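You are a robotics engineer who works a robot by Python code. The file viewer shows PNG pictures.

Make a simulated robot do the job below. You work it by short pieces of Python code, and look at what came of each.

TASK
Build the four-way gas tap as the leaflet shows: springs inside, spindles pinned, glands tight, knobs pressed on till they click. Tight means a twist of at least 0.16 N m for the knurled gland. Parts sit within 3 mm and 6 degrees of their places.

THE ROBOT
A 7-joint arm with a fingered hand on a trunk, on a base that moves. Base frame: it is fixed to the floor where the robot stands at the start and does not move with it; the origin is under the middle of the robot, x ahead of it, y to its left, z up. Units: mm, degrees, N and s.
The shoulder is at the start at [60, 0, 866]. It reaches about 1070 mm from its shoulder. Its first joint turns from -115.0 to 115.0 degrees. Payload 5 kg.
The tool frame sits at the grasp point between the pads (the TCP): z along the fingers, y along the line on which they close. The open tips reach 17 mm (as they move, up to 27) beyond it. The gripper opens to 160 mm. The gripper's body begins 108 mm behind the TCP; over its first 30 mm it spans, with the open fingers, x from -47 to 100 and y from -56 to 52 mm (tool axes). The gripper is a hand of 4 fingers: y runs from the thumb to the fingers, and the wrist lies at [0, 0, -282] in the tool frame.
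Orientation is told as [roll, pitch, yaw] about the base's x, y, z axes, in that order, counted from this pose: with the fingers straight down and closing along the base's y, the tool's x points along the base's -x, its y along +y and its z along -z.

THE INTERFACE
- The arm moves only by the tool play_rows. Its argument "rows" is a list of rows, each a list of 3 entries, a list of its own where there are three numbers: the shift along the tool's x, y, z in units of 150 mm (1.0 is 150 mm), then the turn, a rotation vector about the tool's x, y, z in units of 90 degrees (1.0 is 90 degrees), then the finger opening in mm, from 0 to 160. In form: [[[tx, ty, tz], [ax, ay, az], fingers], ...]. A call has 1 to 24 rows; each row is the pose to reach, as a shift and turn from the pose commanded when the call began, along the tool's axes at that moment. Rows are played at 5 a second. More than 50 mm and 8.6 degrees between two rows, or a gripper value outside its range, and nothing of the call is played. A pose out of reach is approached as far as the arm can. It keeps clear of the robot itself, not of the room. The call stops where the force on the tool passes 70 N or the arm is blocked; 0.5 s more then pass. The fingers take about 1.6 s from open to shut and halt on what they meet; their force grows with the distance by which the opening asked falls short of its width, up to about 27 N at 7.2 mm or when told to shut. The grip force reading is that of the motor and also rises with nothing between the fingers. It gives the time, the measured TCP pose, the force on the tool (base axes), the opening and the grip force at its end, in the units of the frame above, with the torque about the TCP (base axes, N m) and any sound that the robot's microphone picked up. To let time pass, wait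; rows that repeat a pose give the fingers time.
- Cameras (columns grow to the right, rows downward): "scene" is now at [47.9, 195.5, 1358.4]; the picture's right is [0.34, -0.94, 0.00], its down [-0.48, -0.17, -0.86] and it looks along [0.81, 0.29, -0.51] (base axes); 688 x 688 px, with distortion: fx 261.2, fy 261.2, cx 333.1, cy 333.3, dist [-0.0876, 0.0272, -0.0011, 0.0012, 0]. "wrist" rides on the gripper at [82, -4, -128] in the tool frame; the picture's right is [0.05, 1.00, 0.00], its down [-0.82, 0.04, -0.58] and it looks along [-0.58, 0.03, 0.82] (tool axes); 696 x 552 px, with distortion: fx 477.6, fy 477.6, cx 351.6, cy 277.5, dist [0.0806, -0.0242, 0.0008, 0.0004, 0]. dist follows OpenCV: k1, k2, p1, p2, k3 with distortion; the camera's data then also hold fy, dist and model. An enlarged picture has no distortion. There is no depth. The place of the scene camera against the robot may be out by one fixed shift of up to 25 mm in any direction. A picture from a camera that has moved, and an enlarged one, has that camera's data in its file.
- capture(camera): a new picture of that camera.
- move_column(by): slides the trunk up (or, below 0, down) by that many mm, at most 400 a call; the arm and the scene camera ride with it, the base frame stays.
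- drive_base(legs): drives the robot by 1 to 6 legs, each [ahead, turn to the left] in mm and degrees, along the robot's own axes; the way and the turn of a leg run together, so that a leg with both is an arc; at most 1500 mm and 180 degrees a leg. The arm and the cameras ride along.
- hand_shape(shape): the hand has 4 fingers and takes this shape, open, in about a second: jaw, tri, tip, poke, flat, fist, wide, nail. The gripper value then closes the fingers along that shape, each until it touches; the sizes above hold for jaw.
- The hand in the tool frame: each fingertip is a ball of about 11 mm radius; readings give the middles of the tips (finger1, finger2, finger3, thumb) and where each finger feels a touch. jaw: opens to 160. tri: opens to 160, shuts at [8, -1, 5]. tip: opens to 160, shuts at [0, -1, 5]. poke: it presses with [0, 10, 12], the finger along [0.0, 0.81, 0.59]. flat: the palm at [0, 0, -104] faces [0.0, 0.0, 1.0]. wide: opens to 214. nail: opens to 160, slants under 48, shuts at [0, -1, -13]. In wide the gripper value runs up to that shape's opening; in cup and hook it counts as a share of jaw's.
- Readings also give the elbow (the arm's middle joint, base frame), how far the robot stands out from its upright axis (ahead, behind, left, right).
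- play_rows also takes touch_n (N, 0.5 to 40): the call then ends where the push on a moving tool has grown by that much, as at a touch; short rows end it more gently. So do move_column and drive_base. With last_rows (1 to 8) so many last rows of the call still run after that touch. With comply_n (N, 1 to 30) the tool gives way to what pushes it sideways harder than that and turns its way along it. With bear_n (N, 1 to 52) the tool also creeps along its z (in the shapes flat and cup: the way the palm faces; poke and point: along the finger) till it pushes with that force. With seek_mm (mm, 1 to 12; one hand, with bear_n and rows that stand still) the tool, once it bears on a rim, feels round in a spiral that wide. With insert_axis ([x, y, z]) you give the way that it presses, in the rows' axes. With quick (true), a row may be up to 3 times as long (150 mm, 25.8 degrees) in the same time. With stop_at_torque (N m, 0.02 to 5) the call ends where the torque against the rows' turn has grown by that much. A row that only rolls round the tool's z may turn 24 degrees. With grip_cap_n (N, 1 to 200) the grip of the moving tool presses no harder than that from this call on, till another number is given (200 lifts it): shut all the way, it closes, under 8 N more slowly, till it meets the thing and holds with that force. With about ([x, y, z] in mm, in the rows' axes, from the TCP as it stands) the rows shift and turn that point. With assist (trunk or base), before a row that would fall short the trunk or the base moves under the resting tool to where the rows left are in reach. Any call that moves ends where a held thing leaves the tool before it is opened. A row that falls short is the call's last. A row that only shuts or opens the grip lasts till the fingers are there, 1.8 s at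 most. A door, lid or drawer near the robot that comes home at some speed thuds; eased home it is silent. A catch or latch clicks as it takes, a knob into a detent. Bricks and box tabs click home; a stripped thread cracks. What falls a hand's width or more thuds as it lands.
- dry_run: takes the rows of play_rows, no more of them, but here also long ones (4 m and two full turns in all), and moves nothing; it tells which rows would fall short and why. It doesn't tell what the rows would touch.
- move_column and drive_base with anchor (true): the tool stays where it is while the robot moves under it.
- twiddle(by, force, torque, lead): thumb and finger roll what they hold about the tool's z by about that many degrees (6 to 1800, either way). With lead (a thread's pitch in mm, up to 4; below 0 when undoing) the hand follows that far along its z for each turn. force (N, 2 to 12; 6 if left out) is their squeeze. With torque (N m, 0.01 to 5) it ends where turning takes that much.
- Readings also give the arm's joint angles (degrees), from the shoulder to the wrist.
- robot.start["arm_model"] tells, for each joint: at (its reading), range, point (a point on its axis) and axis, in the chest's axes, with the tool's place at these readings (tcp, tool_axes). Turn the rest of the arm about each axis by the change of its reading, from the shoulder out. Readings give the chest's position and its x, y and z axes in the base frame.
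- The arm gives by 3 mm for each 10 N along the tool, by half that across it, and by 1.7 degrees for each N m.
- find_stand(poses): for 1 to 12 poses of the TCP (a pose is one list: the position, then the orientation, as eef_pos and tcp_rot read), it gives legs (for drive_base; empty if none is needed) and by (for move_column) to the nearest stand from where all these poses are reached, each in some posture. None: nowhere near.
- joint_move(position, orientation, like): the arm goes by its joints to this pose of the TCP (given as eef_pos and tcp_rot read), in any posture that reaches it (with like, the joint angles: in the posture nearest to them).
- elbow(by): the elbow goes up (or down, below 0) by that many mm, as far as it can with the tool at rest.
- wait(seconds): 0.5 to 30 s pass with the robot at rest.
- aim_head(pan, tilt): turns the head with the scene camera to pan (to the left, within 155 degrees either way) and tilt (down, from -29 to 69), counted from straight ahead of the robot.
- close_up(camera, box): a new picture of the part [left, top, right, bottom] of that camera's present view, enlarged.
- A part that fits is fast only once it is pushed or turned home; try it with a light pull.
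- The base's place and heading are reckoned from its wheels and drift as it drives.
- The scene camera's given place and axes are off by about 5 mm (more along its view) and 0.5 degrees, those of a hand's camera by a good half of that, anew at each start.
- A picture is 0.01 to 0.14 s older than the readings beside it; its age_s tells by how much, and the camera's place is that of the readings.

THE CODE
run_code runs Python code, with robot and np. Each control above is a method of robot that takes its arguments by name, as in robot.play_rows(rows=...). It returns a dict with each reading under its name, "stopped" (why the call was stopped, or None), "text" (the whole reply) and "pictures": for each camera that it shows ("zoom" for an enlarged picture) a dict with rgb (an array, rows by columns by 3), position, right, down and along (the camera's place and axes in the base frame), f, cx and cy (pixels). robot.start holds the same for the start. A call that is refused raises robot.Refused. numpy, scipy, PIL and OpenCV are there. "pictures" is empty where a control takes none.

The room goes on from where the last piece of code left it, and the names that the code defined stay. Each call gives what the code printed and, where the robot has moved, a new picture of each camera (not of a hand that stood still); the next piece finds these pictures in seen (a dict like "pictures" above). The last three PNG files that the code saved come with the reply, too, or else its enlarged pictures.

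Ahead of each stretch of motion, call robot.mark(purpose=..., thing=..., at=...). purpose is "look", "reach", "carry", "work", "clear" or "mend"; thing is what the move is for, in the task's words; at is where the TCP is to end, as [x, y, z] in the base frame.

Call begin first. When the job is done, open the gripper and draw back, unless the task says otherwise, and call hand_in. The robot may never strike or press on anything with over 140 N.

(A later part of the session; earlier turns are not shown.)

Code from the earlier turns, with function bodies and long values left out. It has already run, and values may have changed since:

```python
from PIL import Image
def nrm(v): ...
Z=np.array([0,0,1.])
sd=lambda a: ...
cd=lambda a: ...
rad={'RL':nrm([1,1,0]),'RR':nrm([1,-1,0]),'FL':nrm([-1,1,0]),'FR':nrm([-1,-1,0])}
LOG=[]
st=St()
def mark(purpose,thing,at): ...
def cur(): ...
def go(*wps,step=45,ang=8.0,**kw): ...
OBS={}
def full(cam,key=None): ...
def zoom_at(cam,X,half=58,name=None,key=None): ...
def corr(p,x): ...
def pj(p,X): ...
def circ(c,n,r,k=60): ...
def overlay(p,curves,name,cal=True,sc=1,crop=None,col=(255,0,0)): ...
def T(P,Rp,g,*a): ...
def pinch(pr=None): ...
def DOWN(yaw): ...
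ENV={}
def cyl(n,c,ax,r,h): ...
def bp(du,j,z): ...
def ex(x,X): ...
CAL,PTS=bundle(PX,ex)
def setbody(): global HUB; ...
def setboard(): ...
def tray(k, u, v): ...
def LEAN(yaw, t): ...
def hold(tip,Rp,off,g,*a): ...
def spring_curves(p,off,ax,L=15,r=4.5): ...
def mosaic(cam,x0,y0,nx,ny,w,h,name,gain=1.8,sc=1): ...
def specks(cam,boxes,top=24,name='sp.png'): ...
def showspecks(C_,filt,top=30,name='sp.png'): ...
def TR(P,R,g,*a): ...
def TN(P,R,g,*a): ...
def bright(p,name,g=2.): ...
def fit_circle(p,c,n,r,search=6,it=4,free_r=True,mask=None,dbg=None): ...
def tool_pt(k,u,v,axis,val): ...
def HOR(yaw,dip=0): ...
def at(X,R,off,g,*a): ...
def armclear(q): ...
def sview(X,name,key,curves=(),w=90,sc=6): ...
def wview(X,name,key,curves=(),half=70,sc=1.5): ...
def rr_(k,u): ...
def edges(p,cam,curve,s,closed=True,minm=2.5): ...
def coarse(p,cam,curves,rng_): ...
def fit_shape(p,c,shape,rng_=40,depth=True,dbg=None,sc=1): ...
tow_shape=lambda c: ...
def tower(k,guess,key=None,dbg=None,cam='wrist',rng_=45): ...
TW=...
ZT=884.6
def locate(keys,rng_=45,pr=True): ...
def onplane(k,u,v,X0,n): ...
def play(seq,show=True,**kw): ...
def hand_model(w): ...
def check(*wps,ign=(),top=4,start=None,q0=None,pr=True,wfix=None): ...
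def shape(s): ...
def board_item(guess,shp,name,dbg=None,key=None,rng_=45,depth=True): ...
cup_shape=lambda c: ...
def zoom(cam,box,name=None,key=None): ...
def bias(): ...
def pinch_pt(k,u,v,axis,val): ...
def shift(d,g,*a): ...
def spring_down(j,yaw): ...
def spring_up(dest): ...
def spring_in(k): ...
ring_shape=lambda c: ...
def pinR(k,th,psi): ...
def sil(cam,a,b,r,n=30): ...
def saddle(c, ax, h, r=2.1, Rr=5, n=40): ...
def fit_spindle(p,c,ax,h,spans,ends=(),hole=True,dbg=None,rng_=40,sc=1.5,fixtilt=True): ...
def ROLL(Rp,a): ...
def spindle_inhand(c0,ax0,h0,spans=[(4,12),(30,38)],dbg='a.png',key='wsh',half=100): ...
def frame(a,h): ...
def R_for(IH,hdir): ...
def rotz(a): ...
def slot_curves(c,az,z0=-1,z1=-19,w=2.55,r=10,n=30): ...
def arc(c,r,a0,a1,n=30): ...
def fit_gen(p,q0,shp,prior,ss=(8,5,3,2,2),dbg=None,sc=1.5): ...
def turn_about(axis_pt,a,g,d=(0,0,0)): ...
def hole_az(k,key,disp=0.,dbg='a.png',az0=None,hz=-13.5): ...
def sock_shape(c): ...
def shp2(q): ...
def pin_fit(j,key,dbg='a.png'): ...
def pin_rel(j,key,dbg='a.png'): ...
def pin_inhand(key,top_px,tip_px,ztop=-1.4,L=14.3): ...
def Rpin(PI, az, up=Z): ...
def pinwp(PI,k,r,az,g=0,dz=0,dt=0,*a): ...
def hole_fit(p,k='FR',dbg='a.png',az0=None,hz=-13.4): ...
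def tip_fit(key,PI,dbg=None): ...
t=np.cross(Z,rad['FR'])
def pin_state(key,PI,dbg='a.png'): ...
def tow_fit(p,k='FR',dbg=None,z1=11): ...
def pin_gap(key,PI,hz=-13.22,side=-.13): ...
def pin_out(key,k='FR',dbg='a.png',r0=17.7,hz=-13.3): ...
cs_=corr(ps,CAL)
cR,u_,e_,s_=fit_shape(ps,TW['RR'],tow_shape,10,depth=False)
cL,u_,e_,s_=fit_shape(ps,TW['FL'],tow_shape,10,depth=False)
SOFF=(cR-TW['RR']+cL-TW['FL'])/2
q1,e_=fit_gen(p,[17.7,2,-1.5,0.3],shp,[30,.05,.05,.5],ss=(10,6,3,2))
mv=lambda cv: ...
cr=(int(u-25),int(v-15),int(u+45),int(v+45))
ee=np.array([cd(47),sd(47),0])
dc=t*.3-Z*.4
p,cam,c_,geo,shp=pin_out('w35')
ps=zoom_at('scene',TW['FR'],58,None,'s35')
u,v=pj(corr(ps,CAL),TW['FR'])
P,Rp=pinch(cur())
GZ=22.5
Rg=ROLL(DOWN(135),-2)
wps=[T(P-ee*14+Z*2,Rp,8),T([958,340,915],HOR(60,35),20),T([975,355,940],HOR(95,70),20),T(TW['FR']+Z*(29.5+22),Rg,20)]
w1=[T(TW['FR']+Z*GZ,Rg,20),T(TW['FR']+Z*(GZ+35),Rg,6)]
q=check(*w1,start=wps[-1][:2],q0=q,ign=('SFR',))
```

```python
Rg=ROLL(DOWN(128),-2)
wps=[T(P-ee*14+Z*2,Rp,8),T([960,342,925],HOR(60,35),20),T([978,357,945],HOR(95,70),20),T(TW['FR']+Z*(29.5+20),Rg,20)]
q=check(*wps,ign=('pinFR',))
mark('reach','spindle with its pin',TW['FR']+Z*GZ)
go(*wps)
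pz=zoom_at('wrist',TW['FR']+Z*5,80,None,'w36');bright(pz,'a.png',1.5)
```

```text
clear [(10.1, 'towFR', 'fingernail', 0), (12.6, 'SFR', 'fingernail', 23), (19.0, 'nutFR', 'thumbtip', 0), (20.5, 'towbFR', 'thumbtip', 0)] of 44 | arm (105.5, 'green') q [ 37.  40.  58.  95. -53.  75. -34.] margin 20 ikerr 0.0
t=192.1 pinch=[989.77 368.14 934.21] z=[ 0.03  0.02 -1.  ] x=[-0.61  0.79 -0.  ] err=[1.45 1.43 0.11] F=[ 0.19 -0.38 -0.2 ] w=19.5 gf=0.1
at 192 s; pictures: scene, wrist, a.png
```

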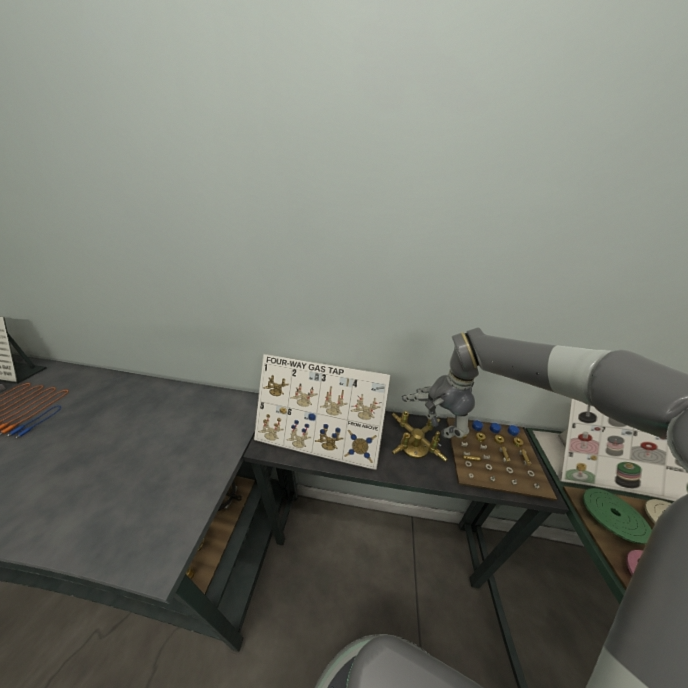

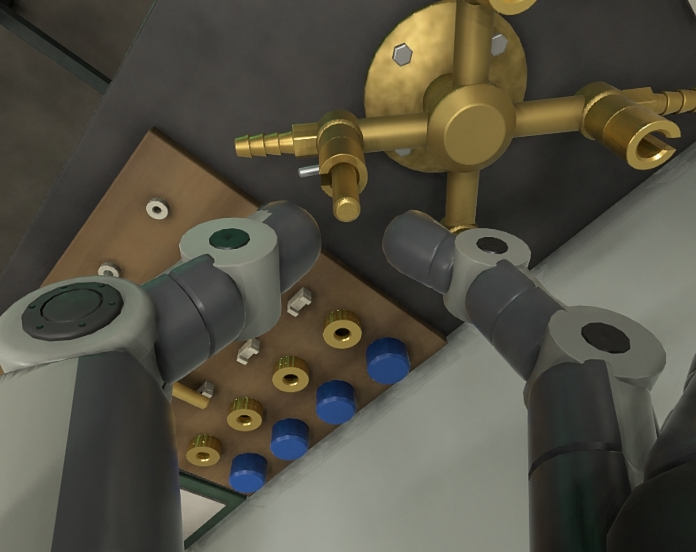

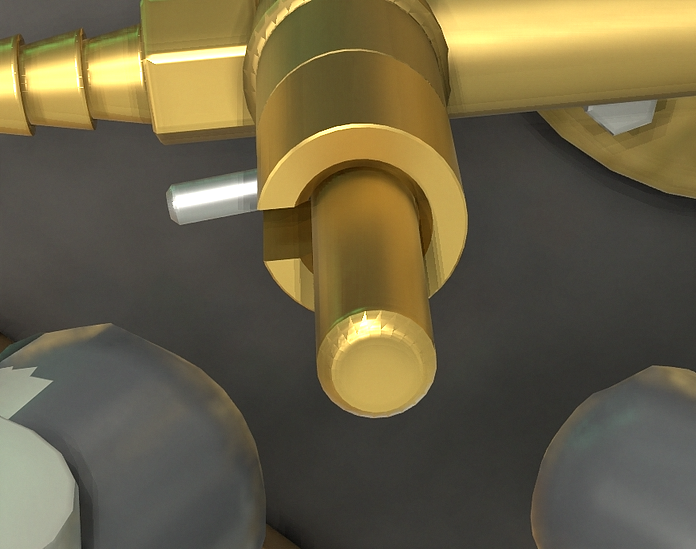

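```python
def top_fit(k,key,dbg='a.png',half=58,r0=18.5):
    p=zoom_at('wrist',TW[k]+Z*6+rad[k]*4,half,None,key);cam=corr(p,CAL)
    vd=nrm(TW[k]-cam['position']);az=np.degrees(np.arctan2(-vd[1],-vd[0]));a0=np.degrees(np.arctan2(rad[k][1],rad[k][0]))
    def ok(a): return abs((a-a0+180)%360-180)>22
    A=[a for a in np.arange(az-125,az+126,3) if ok(a)];runs=np.split(np.array(A),np.where(np.diff(A)>4)[0]+1)
    ts=lambda c:[arc(c-[0,0,.2],10,r_[0],r_[-1],len(r_)) for r_ in runs if len(r_)>3]+[arc(c,6.7,az-50,az+50)]+sil(cam,c-Z*3,c-Z*18,10)
    c,u,e,s=fit_shape(p,TW[k],ts,45)
    sp=lambda q:sil(cam,c+np.r_[q[:2],0]*.3+Z*3,c+np.r_[q[:2],q[2]-2],5)+[arc(c+np.r_[q[:2],q[2]-1.2],5,az+95,az+265),circ(c+np.r_[q[:2],q[2]],Z,3.7,40)]
    q,e2=fit_gen(p,[0,0,29.5],sp,[.05,.05,.5],ss=(12,8,5,3,2))
    r_=rad[k];t=np.cross(Z,r_)
    def geo(x):
        ax=nrm(r_+t*x[1]/57.3);return c+Z*x[2]+ax*x[0],ax
    def ps(x):
        en,ax=geo(x);return sil(cam,en-ax*(x[0]-11),en-ax*1.1,2,20)+[np.linspace(en+np.cross(ax,vd)*1.,en-np.cross(ax,vd)*1.,12)]
    x,e3=min((fit_gen(p,[r,2,-13.3],ps,[.02,.02,.3],ss=(8,5,3,2)) for r in(r0-1.2,r0,r0+1.2)),key=lambda a:a[1])
    overlay(p,ts(c)+sp(q)+ps(x),dbg,sc=1.5)
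    print('tower',c-TW[k],round(e,2),'spindle top',q,round(e2,2),'pin r, az, z',x,round(e3,2));return c,q,x
cF,qF,xF=top_fit('FR','w37',r0=19)
p=OBS['w28'];im=Image.fromarray(np.clip(p['rgb']*2.,0,255).astype(np.uint8)).crop((220,0,440,130)).resize((1100,650),Image.LANCZOS);im.save('b.png')
ps_=zoom_at('scene',bp(-40,0.5,10),58,'c.png','s37')
```

```text
tower [ 1.29  2.16 -0.94] 0.49 spindle top [-0.68  0.57 31.28] 0.64 pin r, az, z [ 27.8    5.43 -13.48] 0.13
at 192 s; pictures: a.png, b.png, c.png
```

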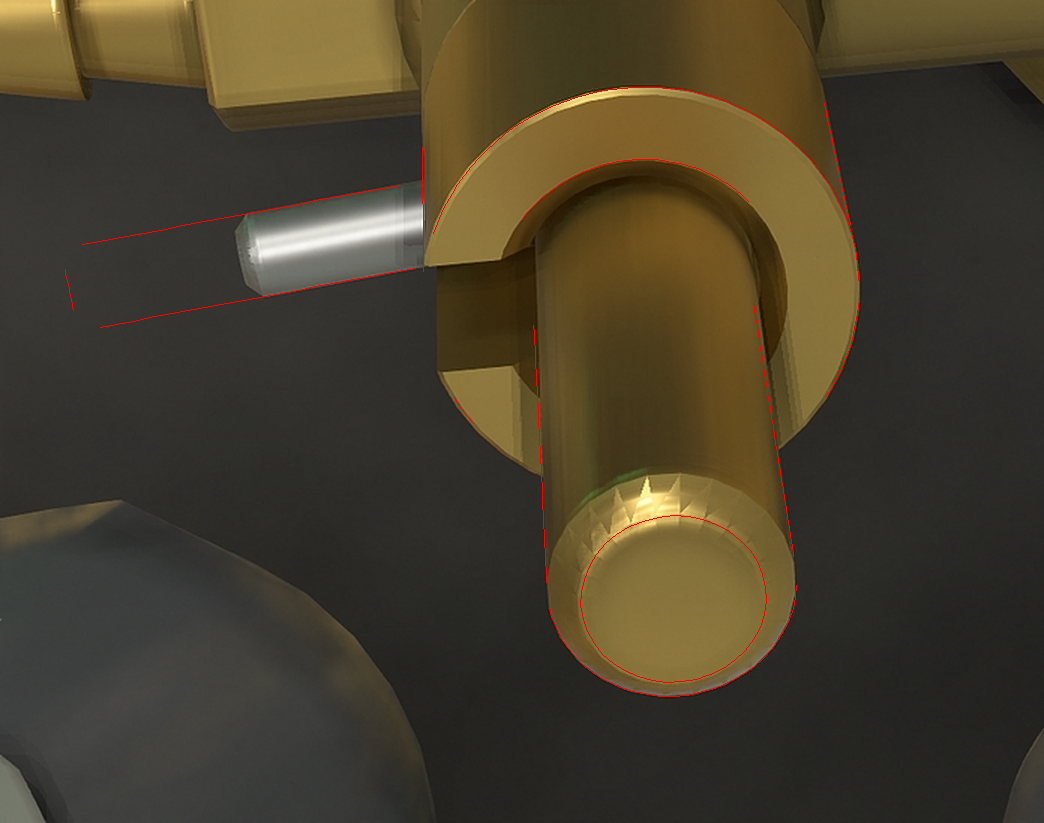

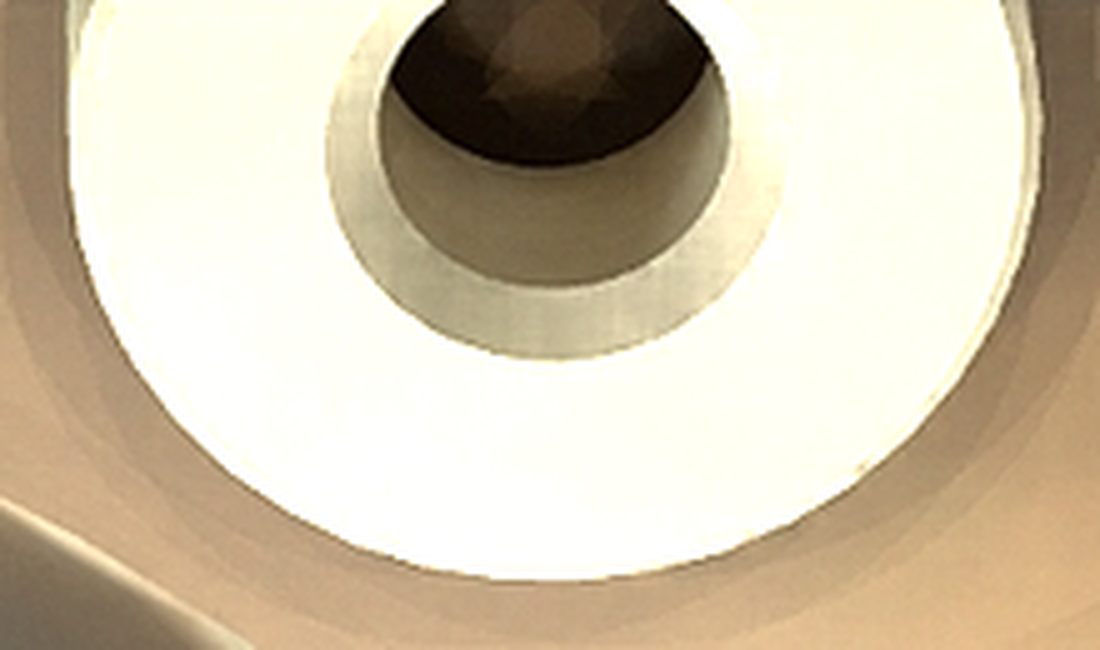

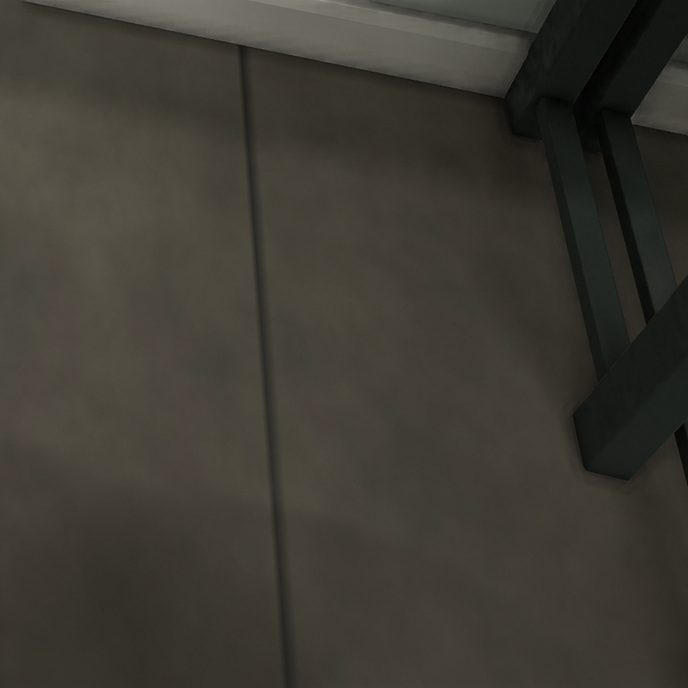

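```python
ENV.pop('pinFR');cyl('pinFR',TW['FR']-[0,0,13],rad['FR'],2,19.3)
b=bias();print(b)
Rq=ROLL(DOWN(135),-2)
cc=cF-b;t=np.cross(Z,rad['FR'])
tg=cc+rad['FR']*5.3+t*.8-Z*12.9
wps=[T(tg+Z*48,Rq,42),T(tg+Z*25,Rq,42,12),T(tg,Rq,42,9)]
check(*wps,top=6)
mark('reach','pin',tg)
r=go(*wps,touch_n=4)
pz=zoom_at('wrist',TW['FR']-Z*8+rad['FR']*5,80,None,'w38');bright(pz,'a.png',1.5);print(st.r['fingertips'])
```

```text
[1.45 1.43 0.11]
clear [(6.8, 'towFR', 'fingertip', 7), (7.4, 'pinFR', 'thumbtip', 9), (10.6, 'armFR', 'fingernail', 9), (11.7, 'towRL', 'f1', 9), (11.8, 'SFR', 'fingertip', 3), (11.9, 'nozFR', 'thumbnail', 9)] of 9 | arm (149.7, 'wall') q [ 35.  44.  56. 100. -59.  67. -37.] margin 47 ikerr 0.0
t=195.1 pinch=[986.79 363.7  870.83] z=[ 0.03  0.02 -1.  ] x=[-0.7   0.71 -0.  ] err=[1.83 0.59 0.18] F=[ 0.25  0.13 -0.4 ] w=41.3 gf=0.1
[[30.6, 124.7, -14.9], [0.1, 31.0, 7.0], [-29.4, 124.6, -14.3], [-0.3, -33.0, 4.0]]
at 195 s; pictures: scene, wrist, a.png
```

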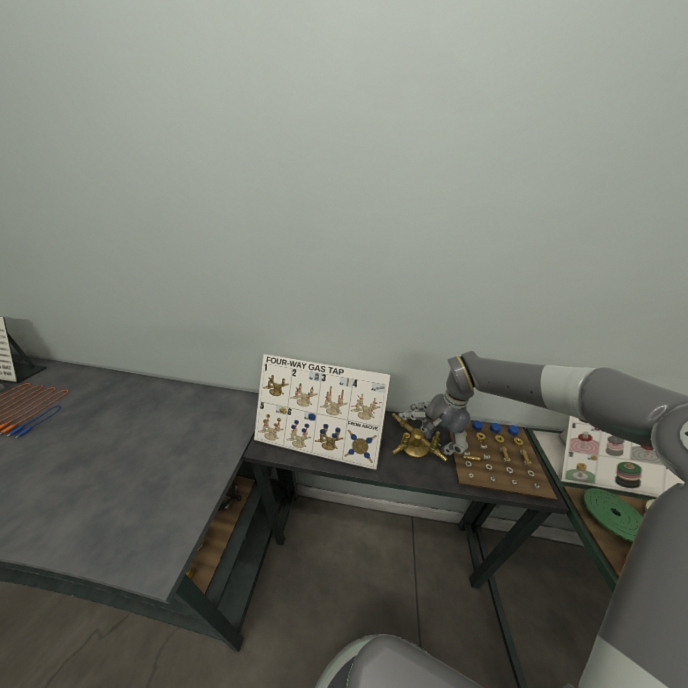

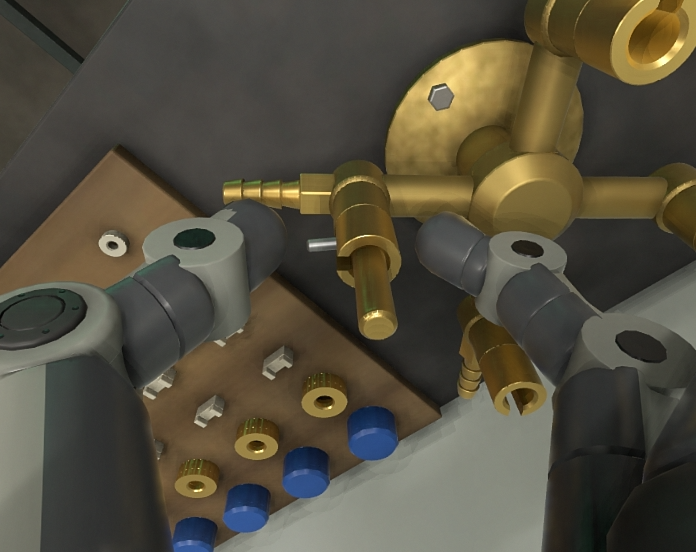

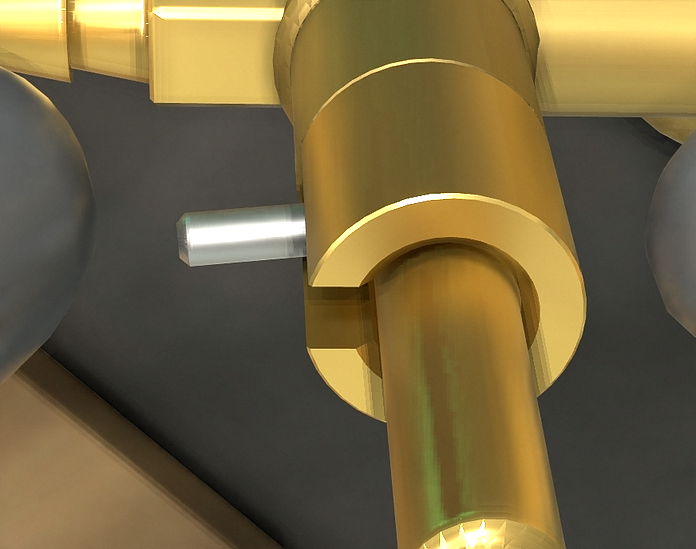

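```python
def side_fit(k,key,dbg='a.png',r0=19.3,half=80,hz=-13.0,show=True):
    p=zoom_at('wrist',TW[k]-Z*6+rad[k]*4,half,None,key);cam=corr(p,CAL)
    vd=nrm(TW[k]-cam['position']);az=np.degrees(np.arctan2(-vd[1],-vd[0]));a0=np.degrees(np.arctan2(rad[k][1],rad[k][0]))
    ok=lambda a: abs((a-a0+180)%360-180)>22
    A=[a for a in np.arange(az-110,az+111,3) if ok(a)];runs=np.split(np.array(A),np.where(np.diff(A)>4)[0]+1)
    ts=lambda c:[arc(c-[0,0,.2],10,r_[0],r_[-1],len(r_)) for r_ in runs if len(r_)>3]+[arc(c,6.7,az-50,az+50),arc(c-Z*20,10,az-55,az+55)]+sil(cam,c-Z*3,c-Z*18,10)
    c,u,e,s=fit_shape(p,TW[k],ts,45)
    r_=rad[k];t=np.cross(Z,r_)
    def geo(x):
        ax=nrm(r_+t*x[1]/57.3);return c+Z*hz+ax*x[0],ax
    def ps(x,rr):
        en,ax=geo(x);n=nrm(np.cross(ax,vd));return sil(cam,c+Z*hz+ax*10.8,c+Z*hz+ax*max(rr-1.3,11.5),2,12)+[np.linspace(en+n*.9,en-n*.9,14)]
    best=None
    for r in np.arange(11,21,.5):
        E=edges(p,cam,ps([r,3],r)[2],4);uv=pj(cam,ps([r,3],r)[2]);
        x,e3=fit_gen(p,[r,3],lambda x:ps(x,r),[.02,.02],ss=(6,3,2))
        E=edges(p,cam,ps(x,r)[2],1.5);tt,nn,okk=E
        G=np.mean([np.linalg.norm(p['gx'][int(round(b_)),int(round(a_))]*n_[0]+p['gy'][int(round(b_)),int(round(a_))]*n_[1]) for (a_,b_),n_ in zip(np.clip(tt,0,548+0*tt+[140,0]),nn)])
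        if abs(x[0]-r)<.6 and x[0]>10.6 and G>3 and (best is None or x[0]>best[0][0]+.3): best=(x,e3,G,r)
    P,Rp=pinch(p['tcp'])
    if best is None: overlay(p,ts(c),dbg,sc=1.5);print('no pin end; tower',c-TW[k]);return c,None,None
    x=best[0];en=geo(x)[0];overlay(p,ts(c)+ps(x,best[3]),dbg,sc=1.5)
    print('tower',c-TW[k],round(e,2),'pin r, az',x,round(best[1],2),'| end in pinch frame',Rp.T@(en-P),'tower axis in pinch frame',Rp.T@(c+Z*hz-P));return c,x,en
c_,x_,en=side_fit('FR','w38')
p=OBS['w38'];print(pinch_pt('w38',96,215,2,-1),pinch_pt('w38',96,215,2,0),pinch_pt('w38',647,232,2,1))
```

```text
tower [ 1.88  1.07 -0.91] 0.46 pin r, az [19.29  4.98] 0.28 | end in pinch frame [ -1.24 -13.94  -0.35] tower axis in pinch frame [0.5  5.26 0.32]
[ -0.39 -18.71  -1.  ] [ -1.   -18.81   0.  ] [-1.71 23.44  1.  ]
at 195 s; pictures: a.png
```

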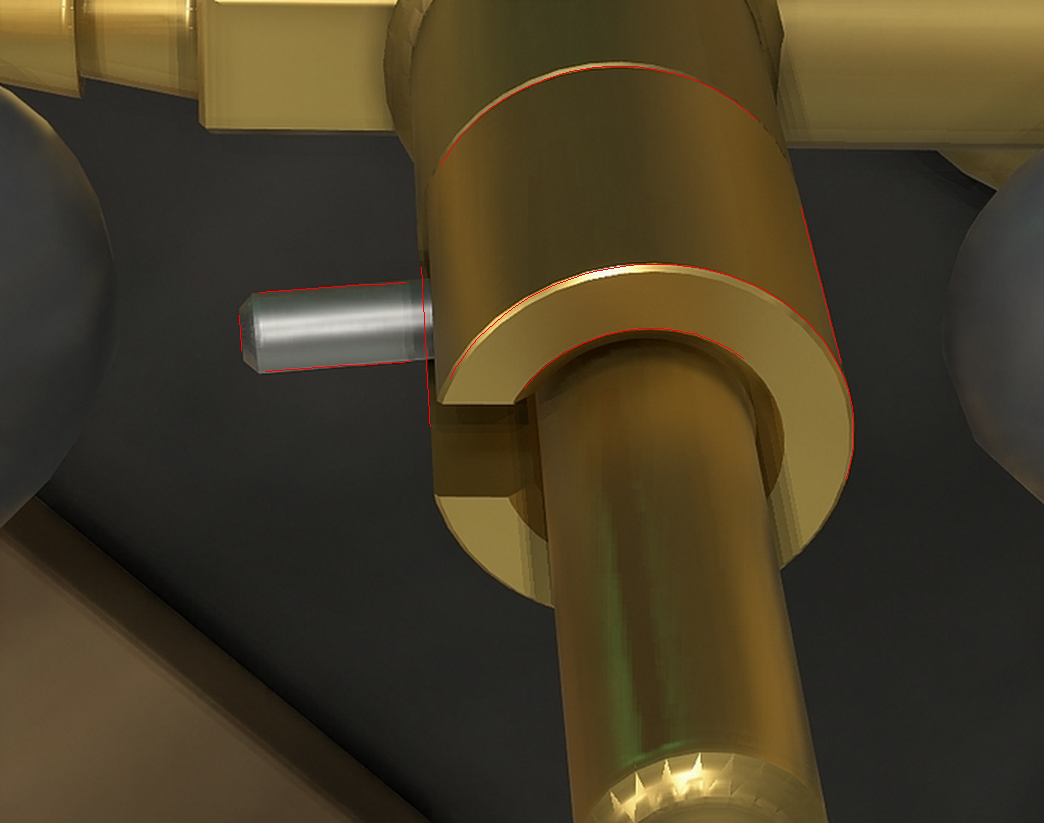

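```python
dc=Rq@np.array([-.8,-1.4,0])
mark('work','pin into the spindle',cur()[0]+dc)
w=shift(dc,23)
r=play([shift(dc,34),w,w,w],grip_cap_n=20)
print(st.r['fingertips'])
c_,x_,en=side_fit('FR','w39');bright(OBS['w39'],'b.png',1.5)
```

```text
t=197.1 pinch=[986.15 363.21 870.88] z=[ 0.03  0.02 -1.  ] x=[-0.7   0.71 -0.  ] err=[1.6  1.65 0.28] F=[ 2.36  1.45 -1.6 ] w=25.6 gf=11.7
   | mean force: [1.96, 2.23, -0.92]
   | touch: [-, [1.3, 15.0, 4.8], -, [-0.2, -13.1, 2.6]]
[[29.8, 98.7, 2.0], [0.1, 22.1, 5.5], [-30.0, 103.0, 2.2], [-0.4, -22.8, 2.9]]
tower [ 1.22  1.04 -0.89] 0.39 pin r, az [15.28  1.64] 0.51 | end in pinch frame [ 0.36 -9.69 -0.19] tower axis in pinch frame [0.84 5.57 0.38]
at 197 s; pictures: scene, wrist, a.png, b.png
```

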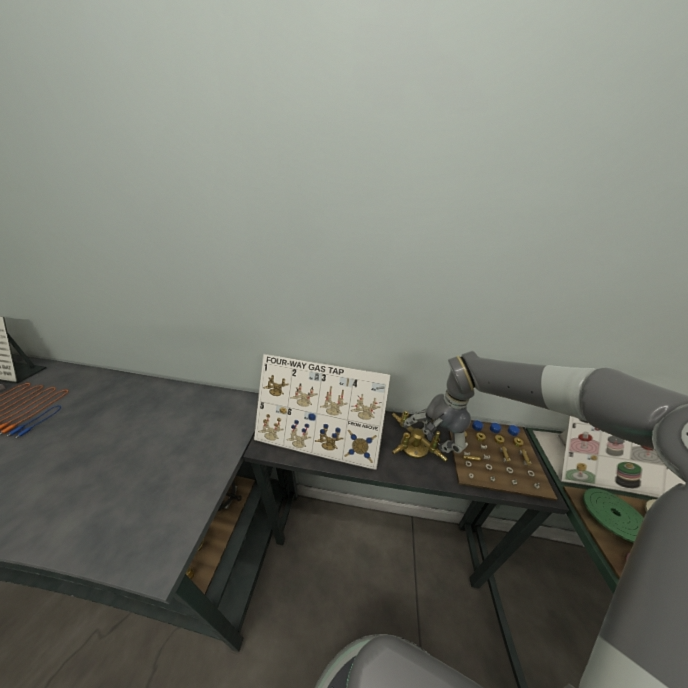

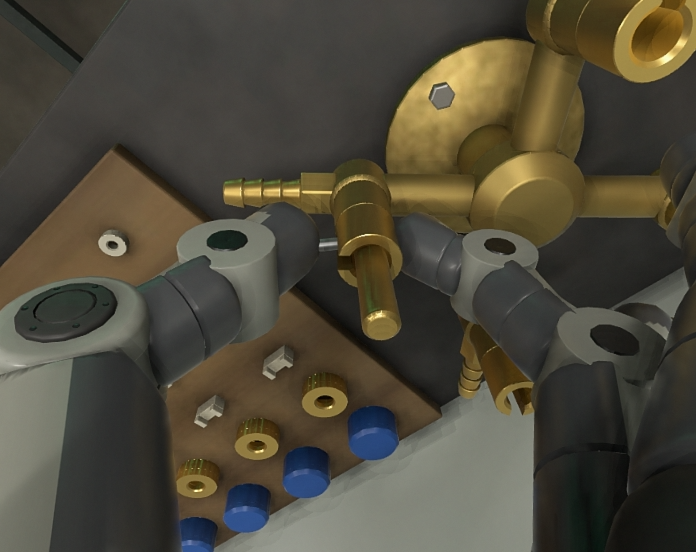

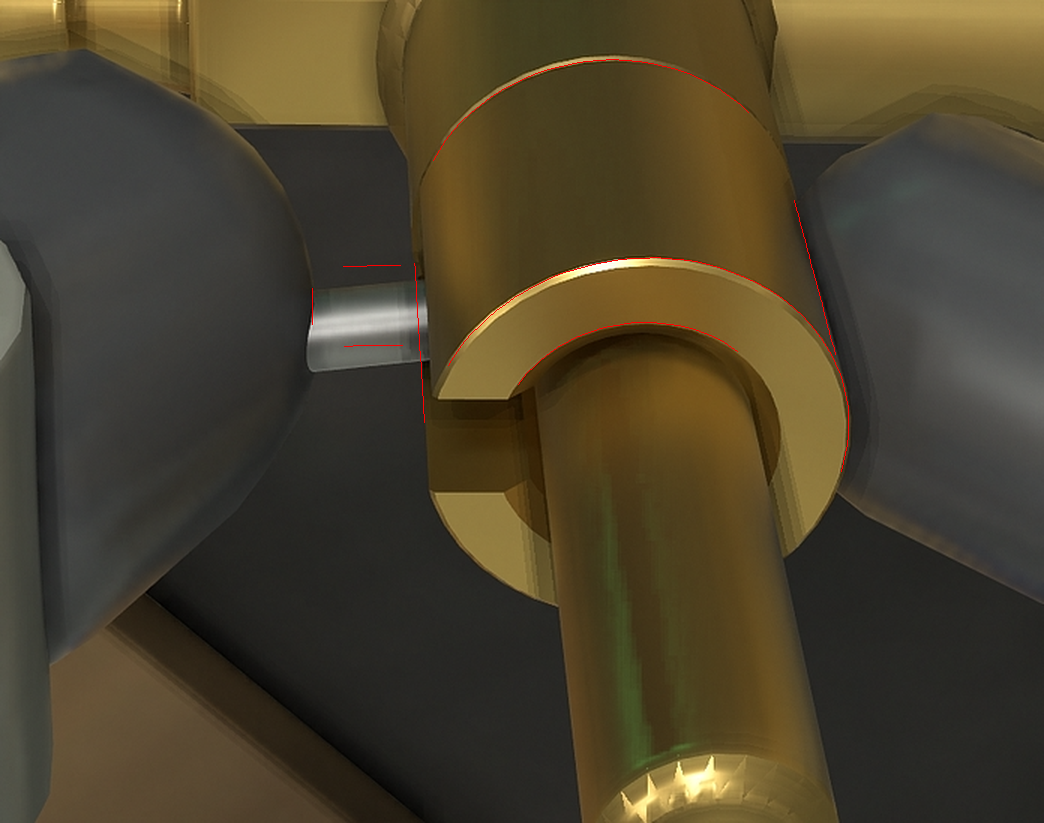

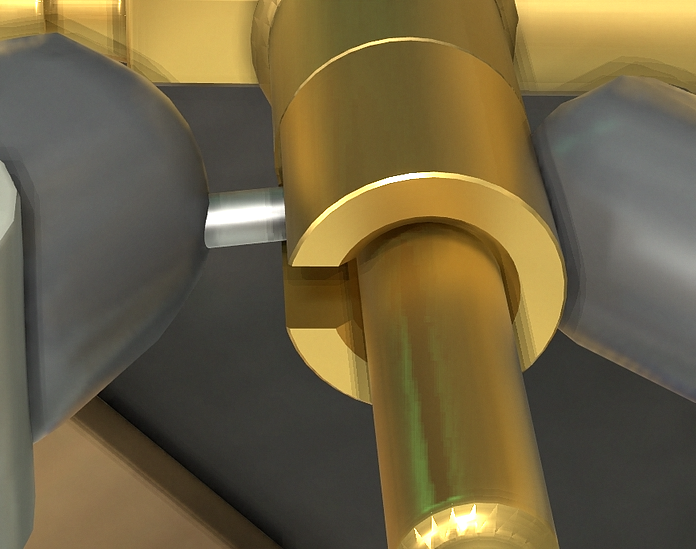

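```python
w=shift([0,0,0],19.8)
r=play([w,w,w,w])
print(st.r['fingertips'])
pz=zoom_at('wrist',TW['FR']-Z*6+rad['FR']*4,80,None,'w40');bright(pz,'b.png',1.5)
```

```text
t=200.7 pinch=[986.55 363.49 870.91] z=[ 0.03  0.03 -1.  ] x=[-0.71  0.71 -0.  ] err=[1.99 1.93 0.31] F=[ 3.2   3.07 -1.2 ] w=23.7 gf=15.4
   | mean force: [2.53, 2.83, -0.61]
   | touch: [-, [0.8, 13.2, 5.2], -, [0.2, -12.1, 3.7]]
[[30.8, 94.3, 3.7], [-0.3, 20.5, 5.6], [-30.0, 101.4, 2.3], [0.3, -22.3, 2.9]]
at 201 s; pictures: scene, wrist, b.png
```

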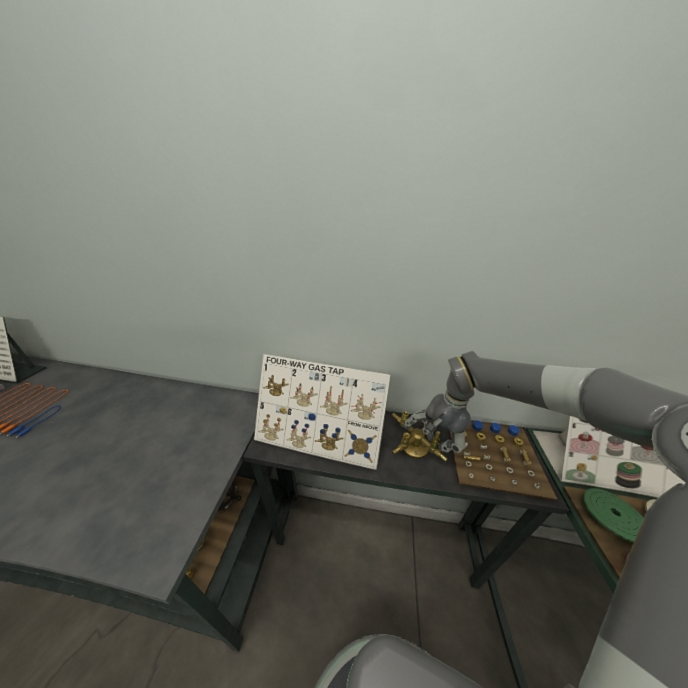

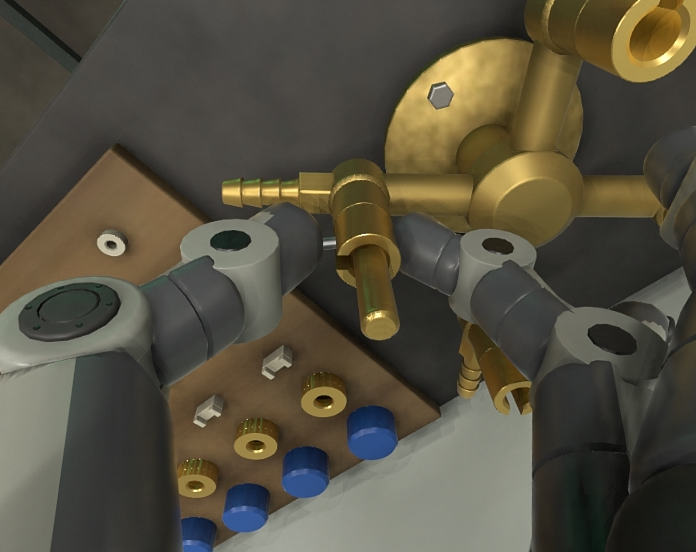

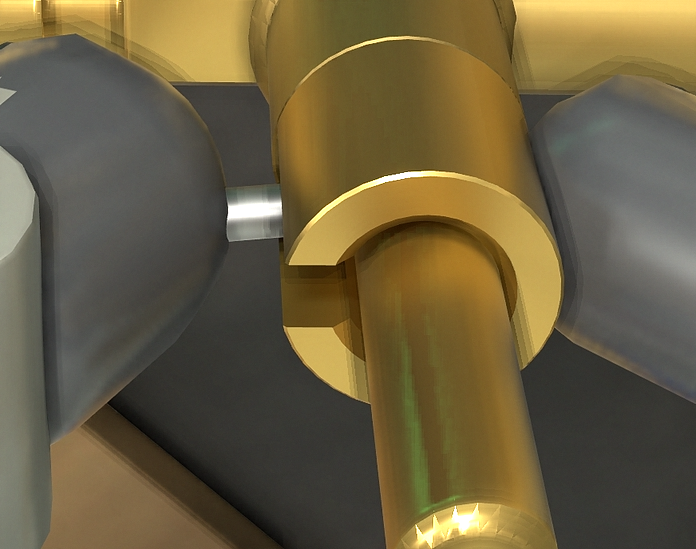

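```python
Rg=ROLL(DOWN(128),-2)
P0,_=pinch(cur())
ax_c=P0+Rq@np.array([.8,5.4,0])      # tower axis in commanded coordinates
tg=np.r_[ax_c[:2],P0[2]+12.9+GZ]-Rg@np.array([0,.7,0])
wps=[T(P0,Rq,31),T(P0+Z*16,Rq,31),T(tg,Rg,20)]
check(*wps,ign=('pinFR','towFR'))
mark('reach','spindle with its pin',tg)
go(*wps)
c_,x_,en=side_fit('FR','w41',half=90);bright(OBS['w41'],'b.png',1.5)
```

```text
clear [(1.1, 'SFR', 'fingertip', 3), (10.1, 'armFR', 'fingernail', 0), (11.2, 'towRL', 'f1', 0), (11.8, 'towbFR', 'fingernail', 0)] of 5 | arm (151.1, 'wall') q [ 36.  42.  58.  99. -58.  70. -37.] margin 47 ikerr 0.0
t=202.8 pinch=[989.61 367.89 906.11] z=[ 0.03  0.02 -1.  ] x=[-0.61  0.79 -0.  ] err=[2.35 2.38 0.14] F=[-0.83  0.69  2.5 ] w=19.9 gf=0.0
   | touch: [-, [-0.9, 2.8, 2.5], -, [0.1, -7.8, 1.1]]
   | heard: snap
tower [ 2.22  1.69 -1.05] 0.46 pin r, az [15.34  6.06] 0.22 | end in pinch frame [ -3.73 -15.01  35.12] tower axis in pinch frame [-0.26 -0.08 35.7 ]
at 203 s; pictures: scene, wrist, a.png, b.png
```

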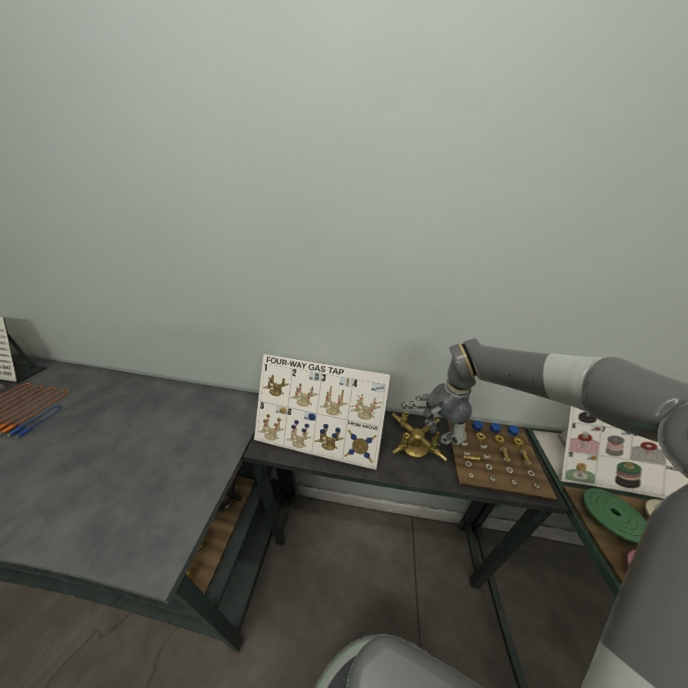

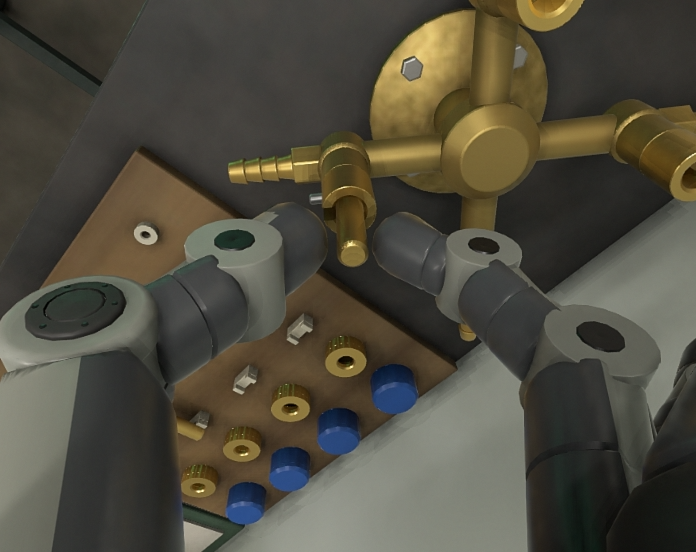

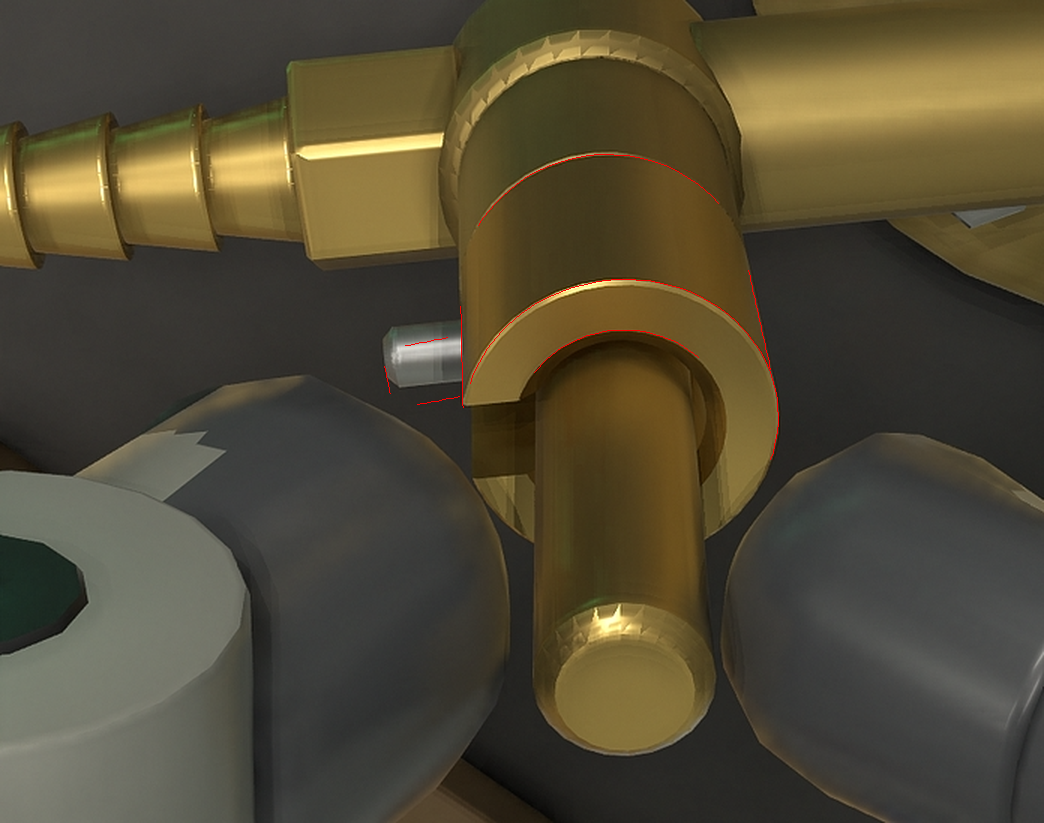

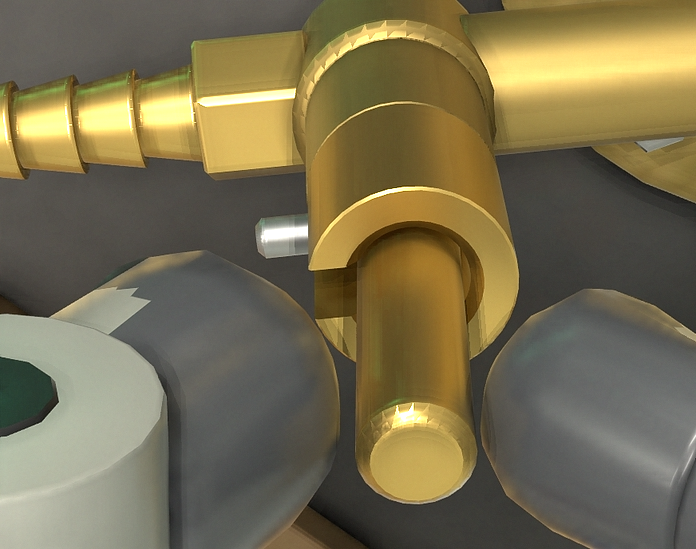

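```python
print(st.r['text'])
for l in LOG[-3:]: print(l['clock'],l['grip_width'],l['finger_force'],l['fingertips'],l.get('heard'))
p=full('wrist','w42f');print(p.get('age_s'))
pz=zoom_at('wrist',TW['FR']+Z*2+rad['FR']*4,58,None,'w42');bright(pz,'a.png',1.5)
ps=zoom_at('scene',TW['FR'],58,'c.png','s42');u,v=pj(corr(ps,CAL),TW['FR']);overlay(ps,[circ(TW['FR']+SOFF,Z,10)],'b.png',sc=8,crop=(int(u-50),int(v-60),int(u+70),int(v+50)))
```

```text
clock: 202.8
eef_pos: [828.4, 653.6, 911.0]
tcp_rot: [3.2, 0.0, -34.4]
force: [-1.0, 0.4, 2.5]
moment: [0.03, 0.01, 0.03]
grip_width: 19.9
finger_force: 0.0
shape: tip
fingertips: [[29.5, 116.1, -7.2], [0.2, 10.5, 2.4], [-29.9, 115.5, -7.8], [-0.4, -16.9, 0.4]]
touch: [-, [-0.9, 2.8, 2.5], -, [0.1, -7.8, 1.1]]
joint angles: [35.2, 40.8, 57.0, 98.0, -56.6, 70.1, -32.7]
elbow: [535.3, 414.3, 1344.5]
joints allow a turn about the tool's z of: [330.0, -140.0]
trunk travel left (down, up): [-674.0, 316.0]
robot x, y, heading: [220.7, 492.1, 8.8]
stands out: [745.0, 302.0, 345.0, 345.0]
chest position: [220.3, 492.5, 1064.6]
chest axes: [[0.9882, 0.1533, -0.0003], [-0.1533, 0.9882, -0.0001], [0.0003, 0.0001, 1.0]]
head pan, tilt: [19.8, 30.9]
heard: snap
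197.1 25.6 11.7 [[29.8, 98.7, 2.0], [0.1, 22.1, 5.5], [-30.0, 103.0, 2.2], [-0.4, -22.8, 2.9]] None
200.7 23.7 15.4 [[30.8, 94.3, 3.7], [-0.3, 20.5, 5.6], [-30.0, 101.4, 2.3], [0.3, -22.3, 2.9]] None
202.8 19.9 0.0 [[29.5, 116.1, -7.2], [0.2, 10.5, 2.4], [-29.9, 115.5, -7.8], [-0.4, -16.9, 0.4]] snap
0.048
at 203 s; pictures: a.png, c.png, b.png
```

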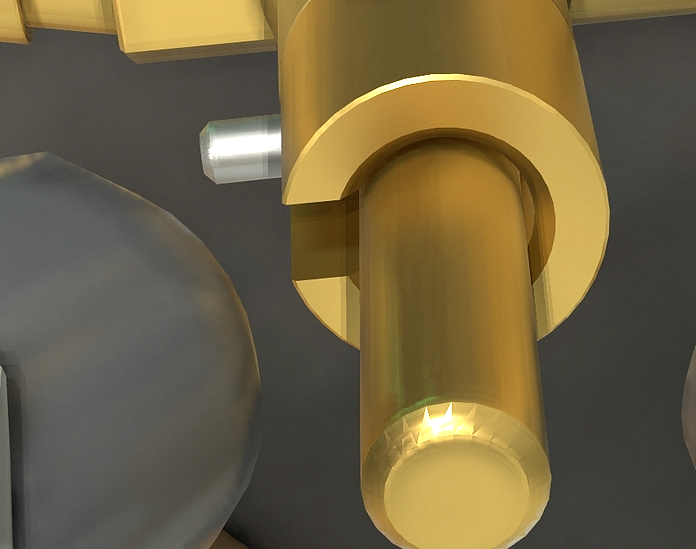

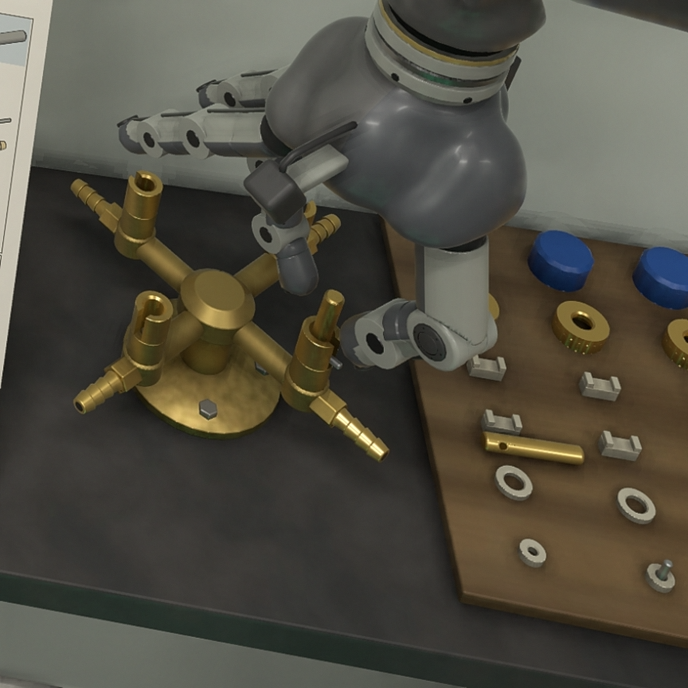

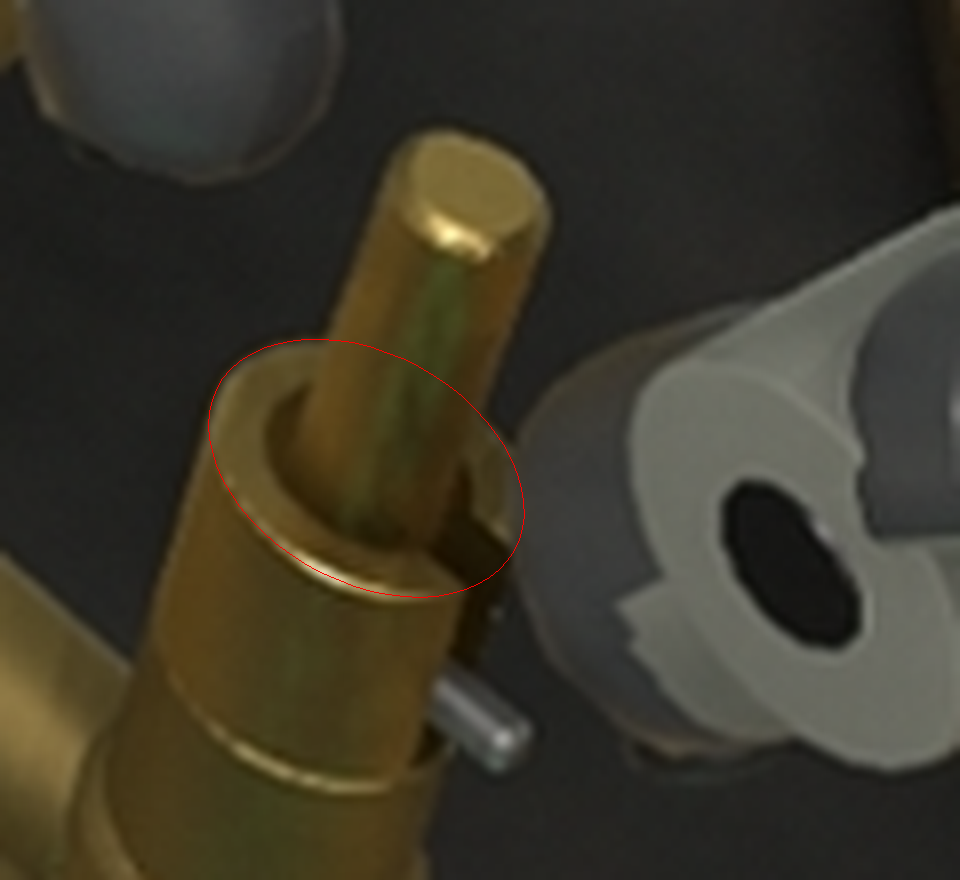

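```python
p=zoom('scene',[345,372,393,420],None,'lf1');Image.fromarray(p['rgb']).resize((1032,1032),Image.LANCZOS).save('a.png')
p=zoom('scene',[314,420,386,472],None,'lf2');Image.fromarray(p['rgb']).resize((1100,int(1100*p['rgb'].shape[0]/p['rgb'].shape[1])),Image.LANCZOS).save('b.png')
p=zoom('scene',[252,405,320,460],None,'lf3');Image.fromarray(p['rgb']).resize((1100,int(1100*p['rgb'].shape[0]/p['rgb'].shape[1])),Image.LANCZOS).save('c.png')
```

```text
at 203 s; pictures: a.png, b.png, c.png
```

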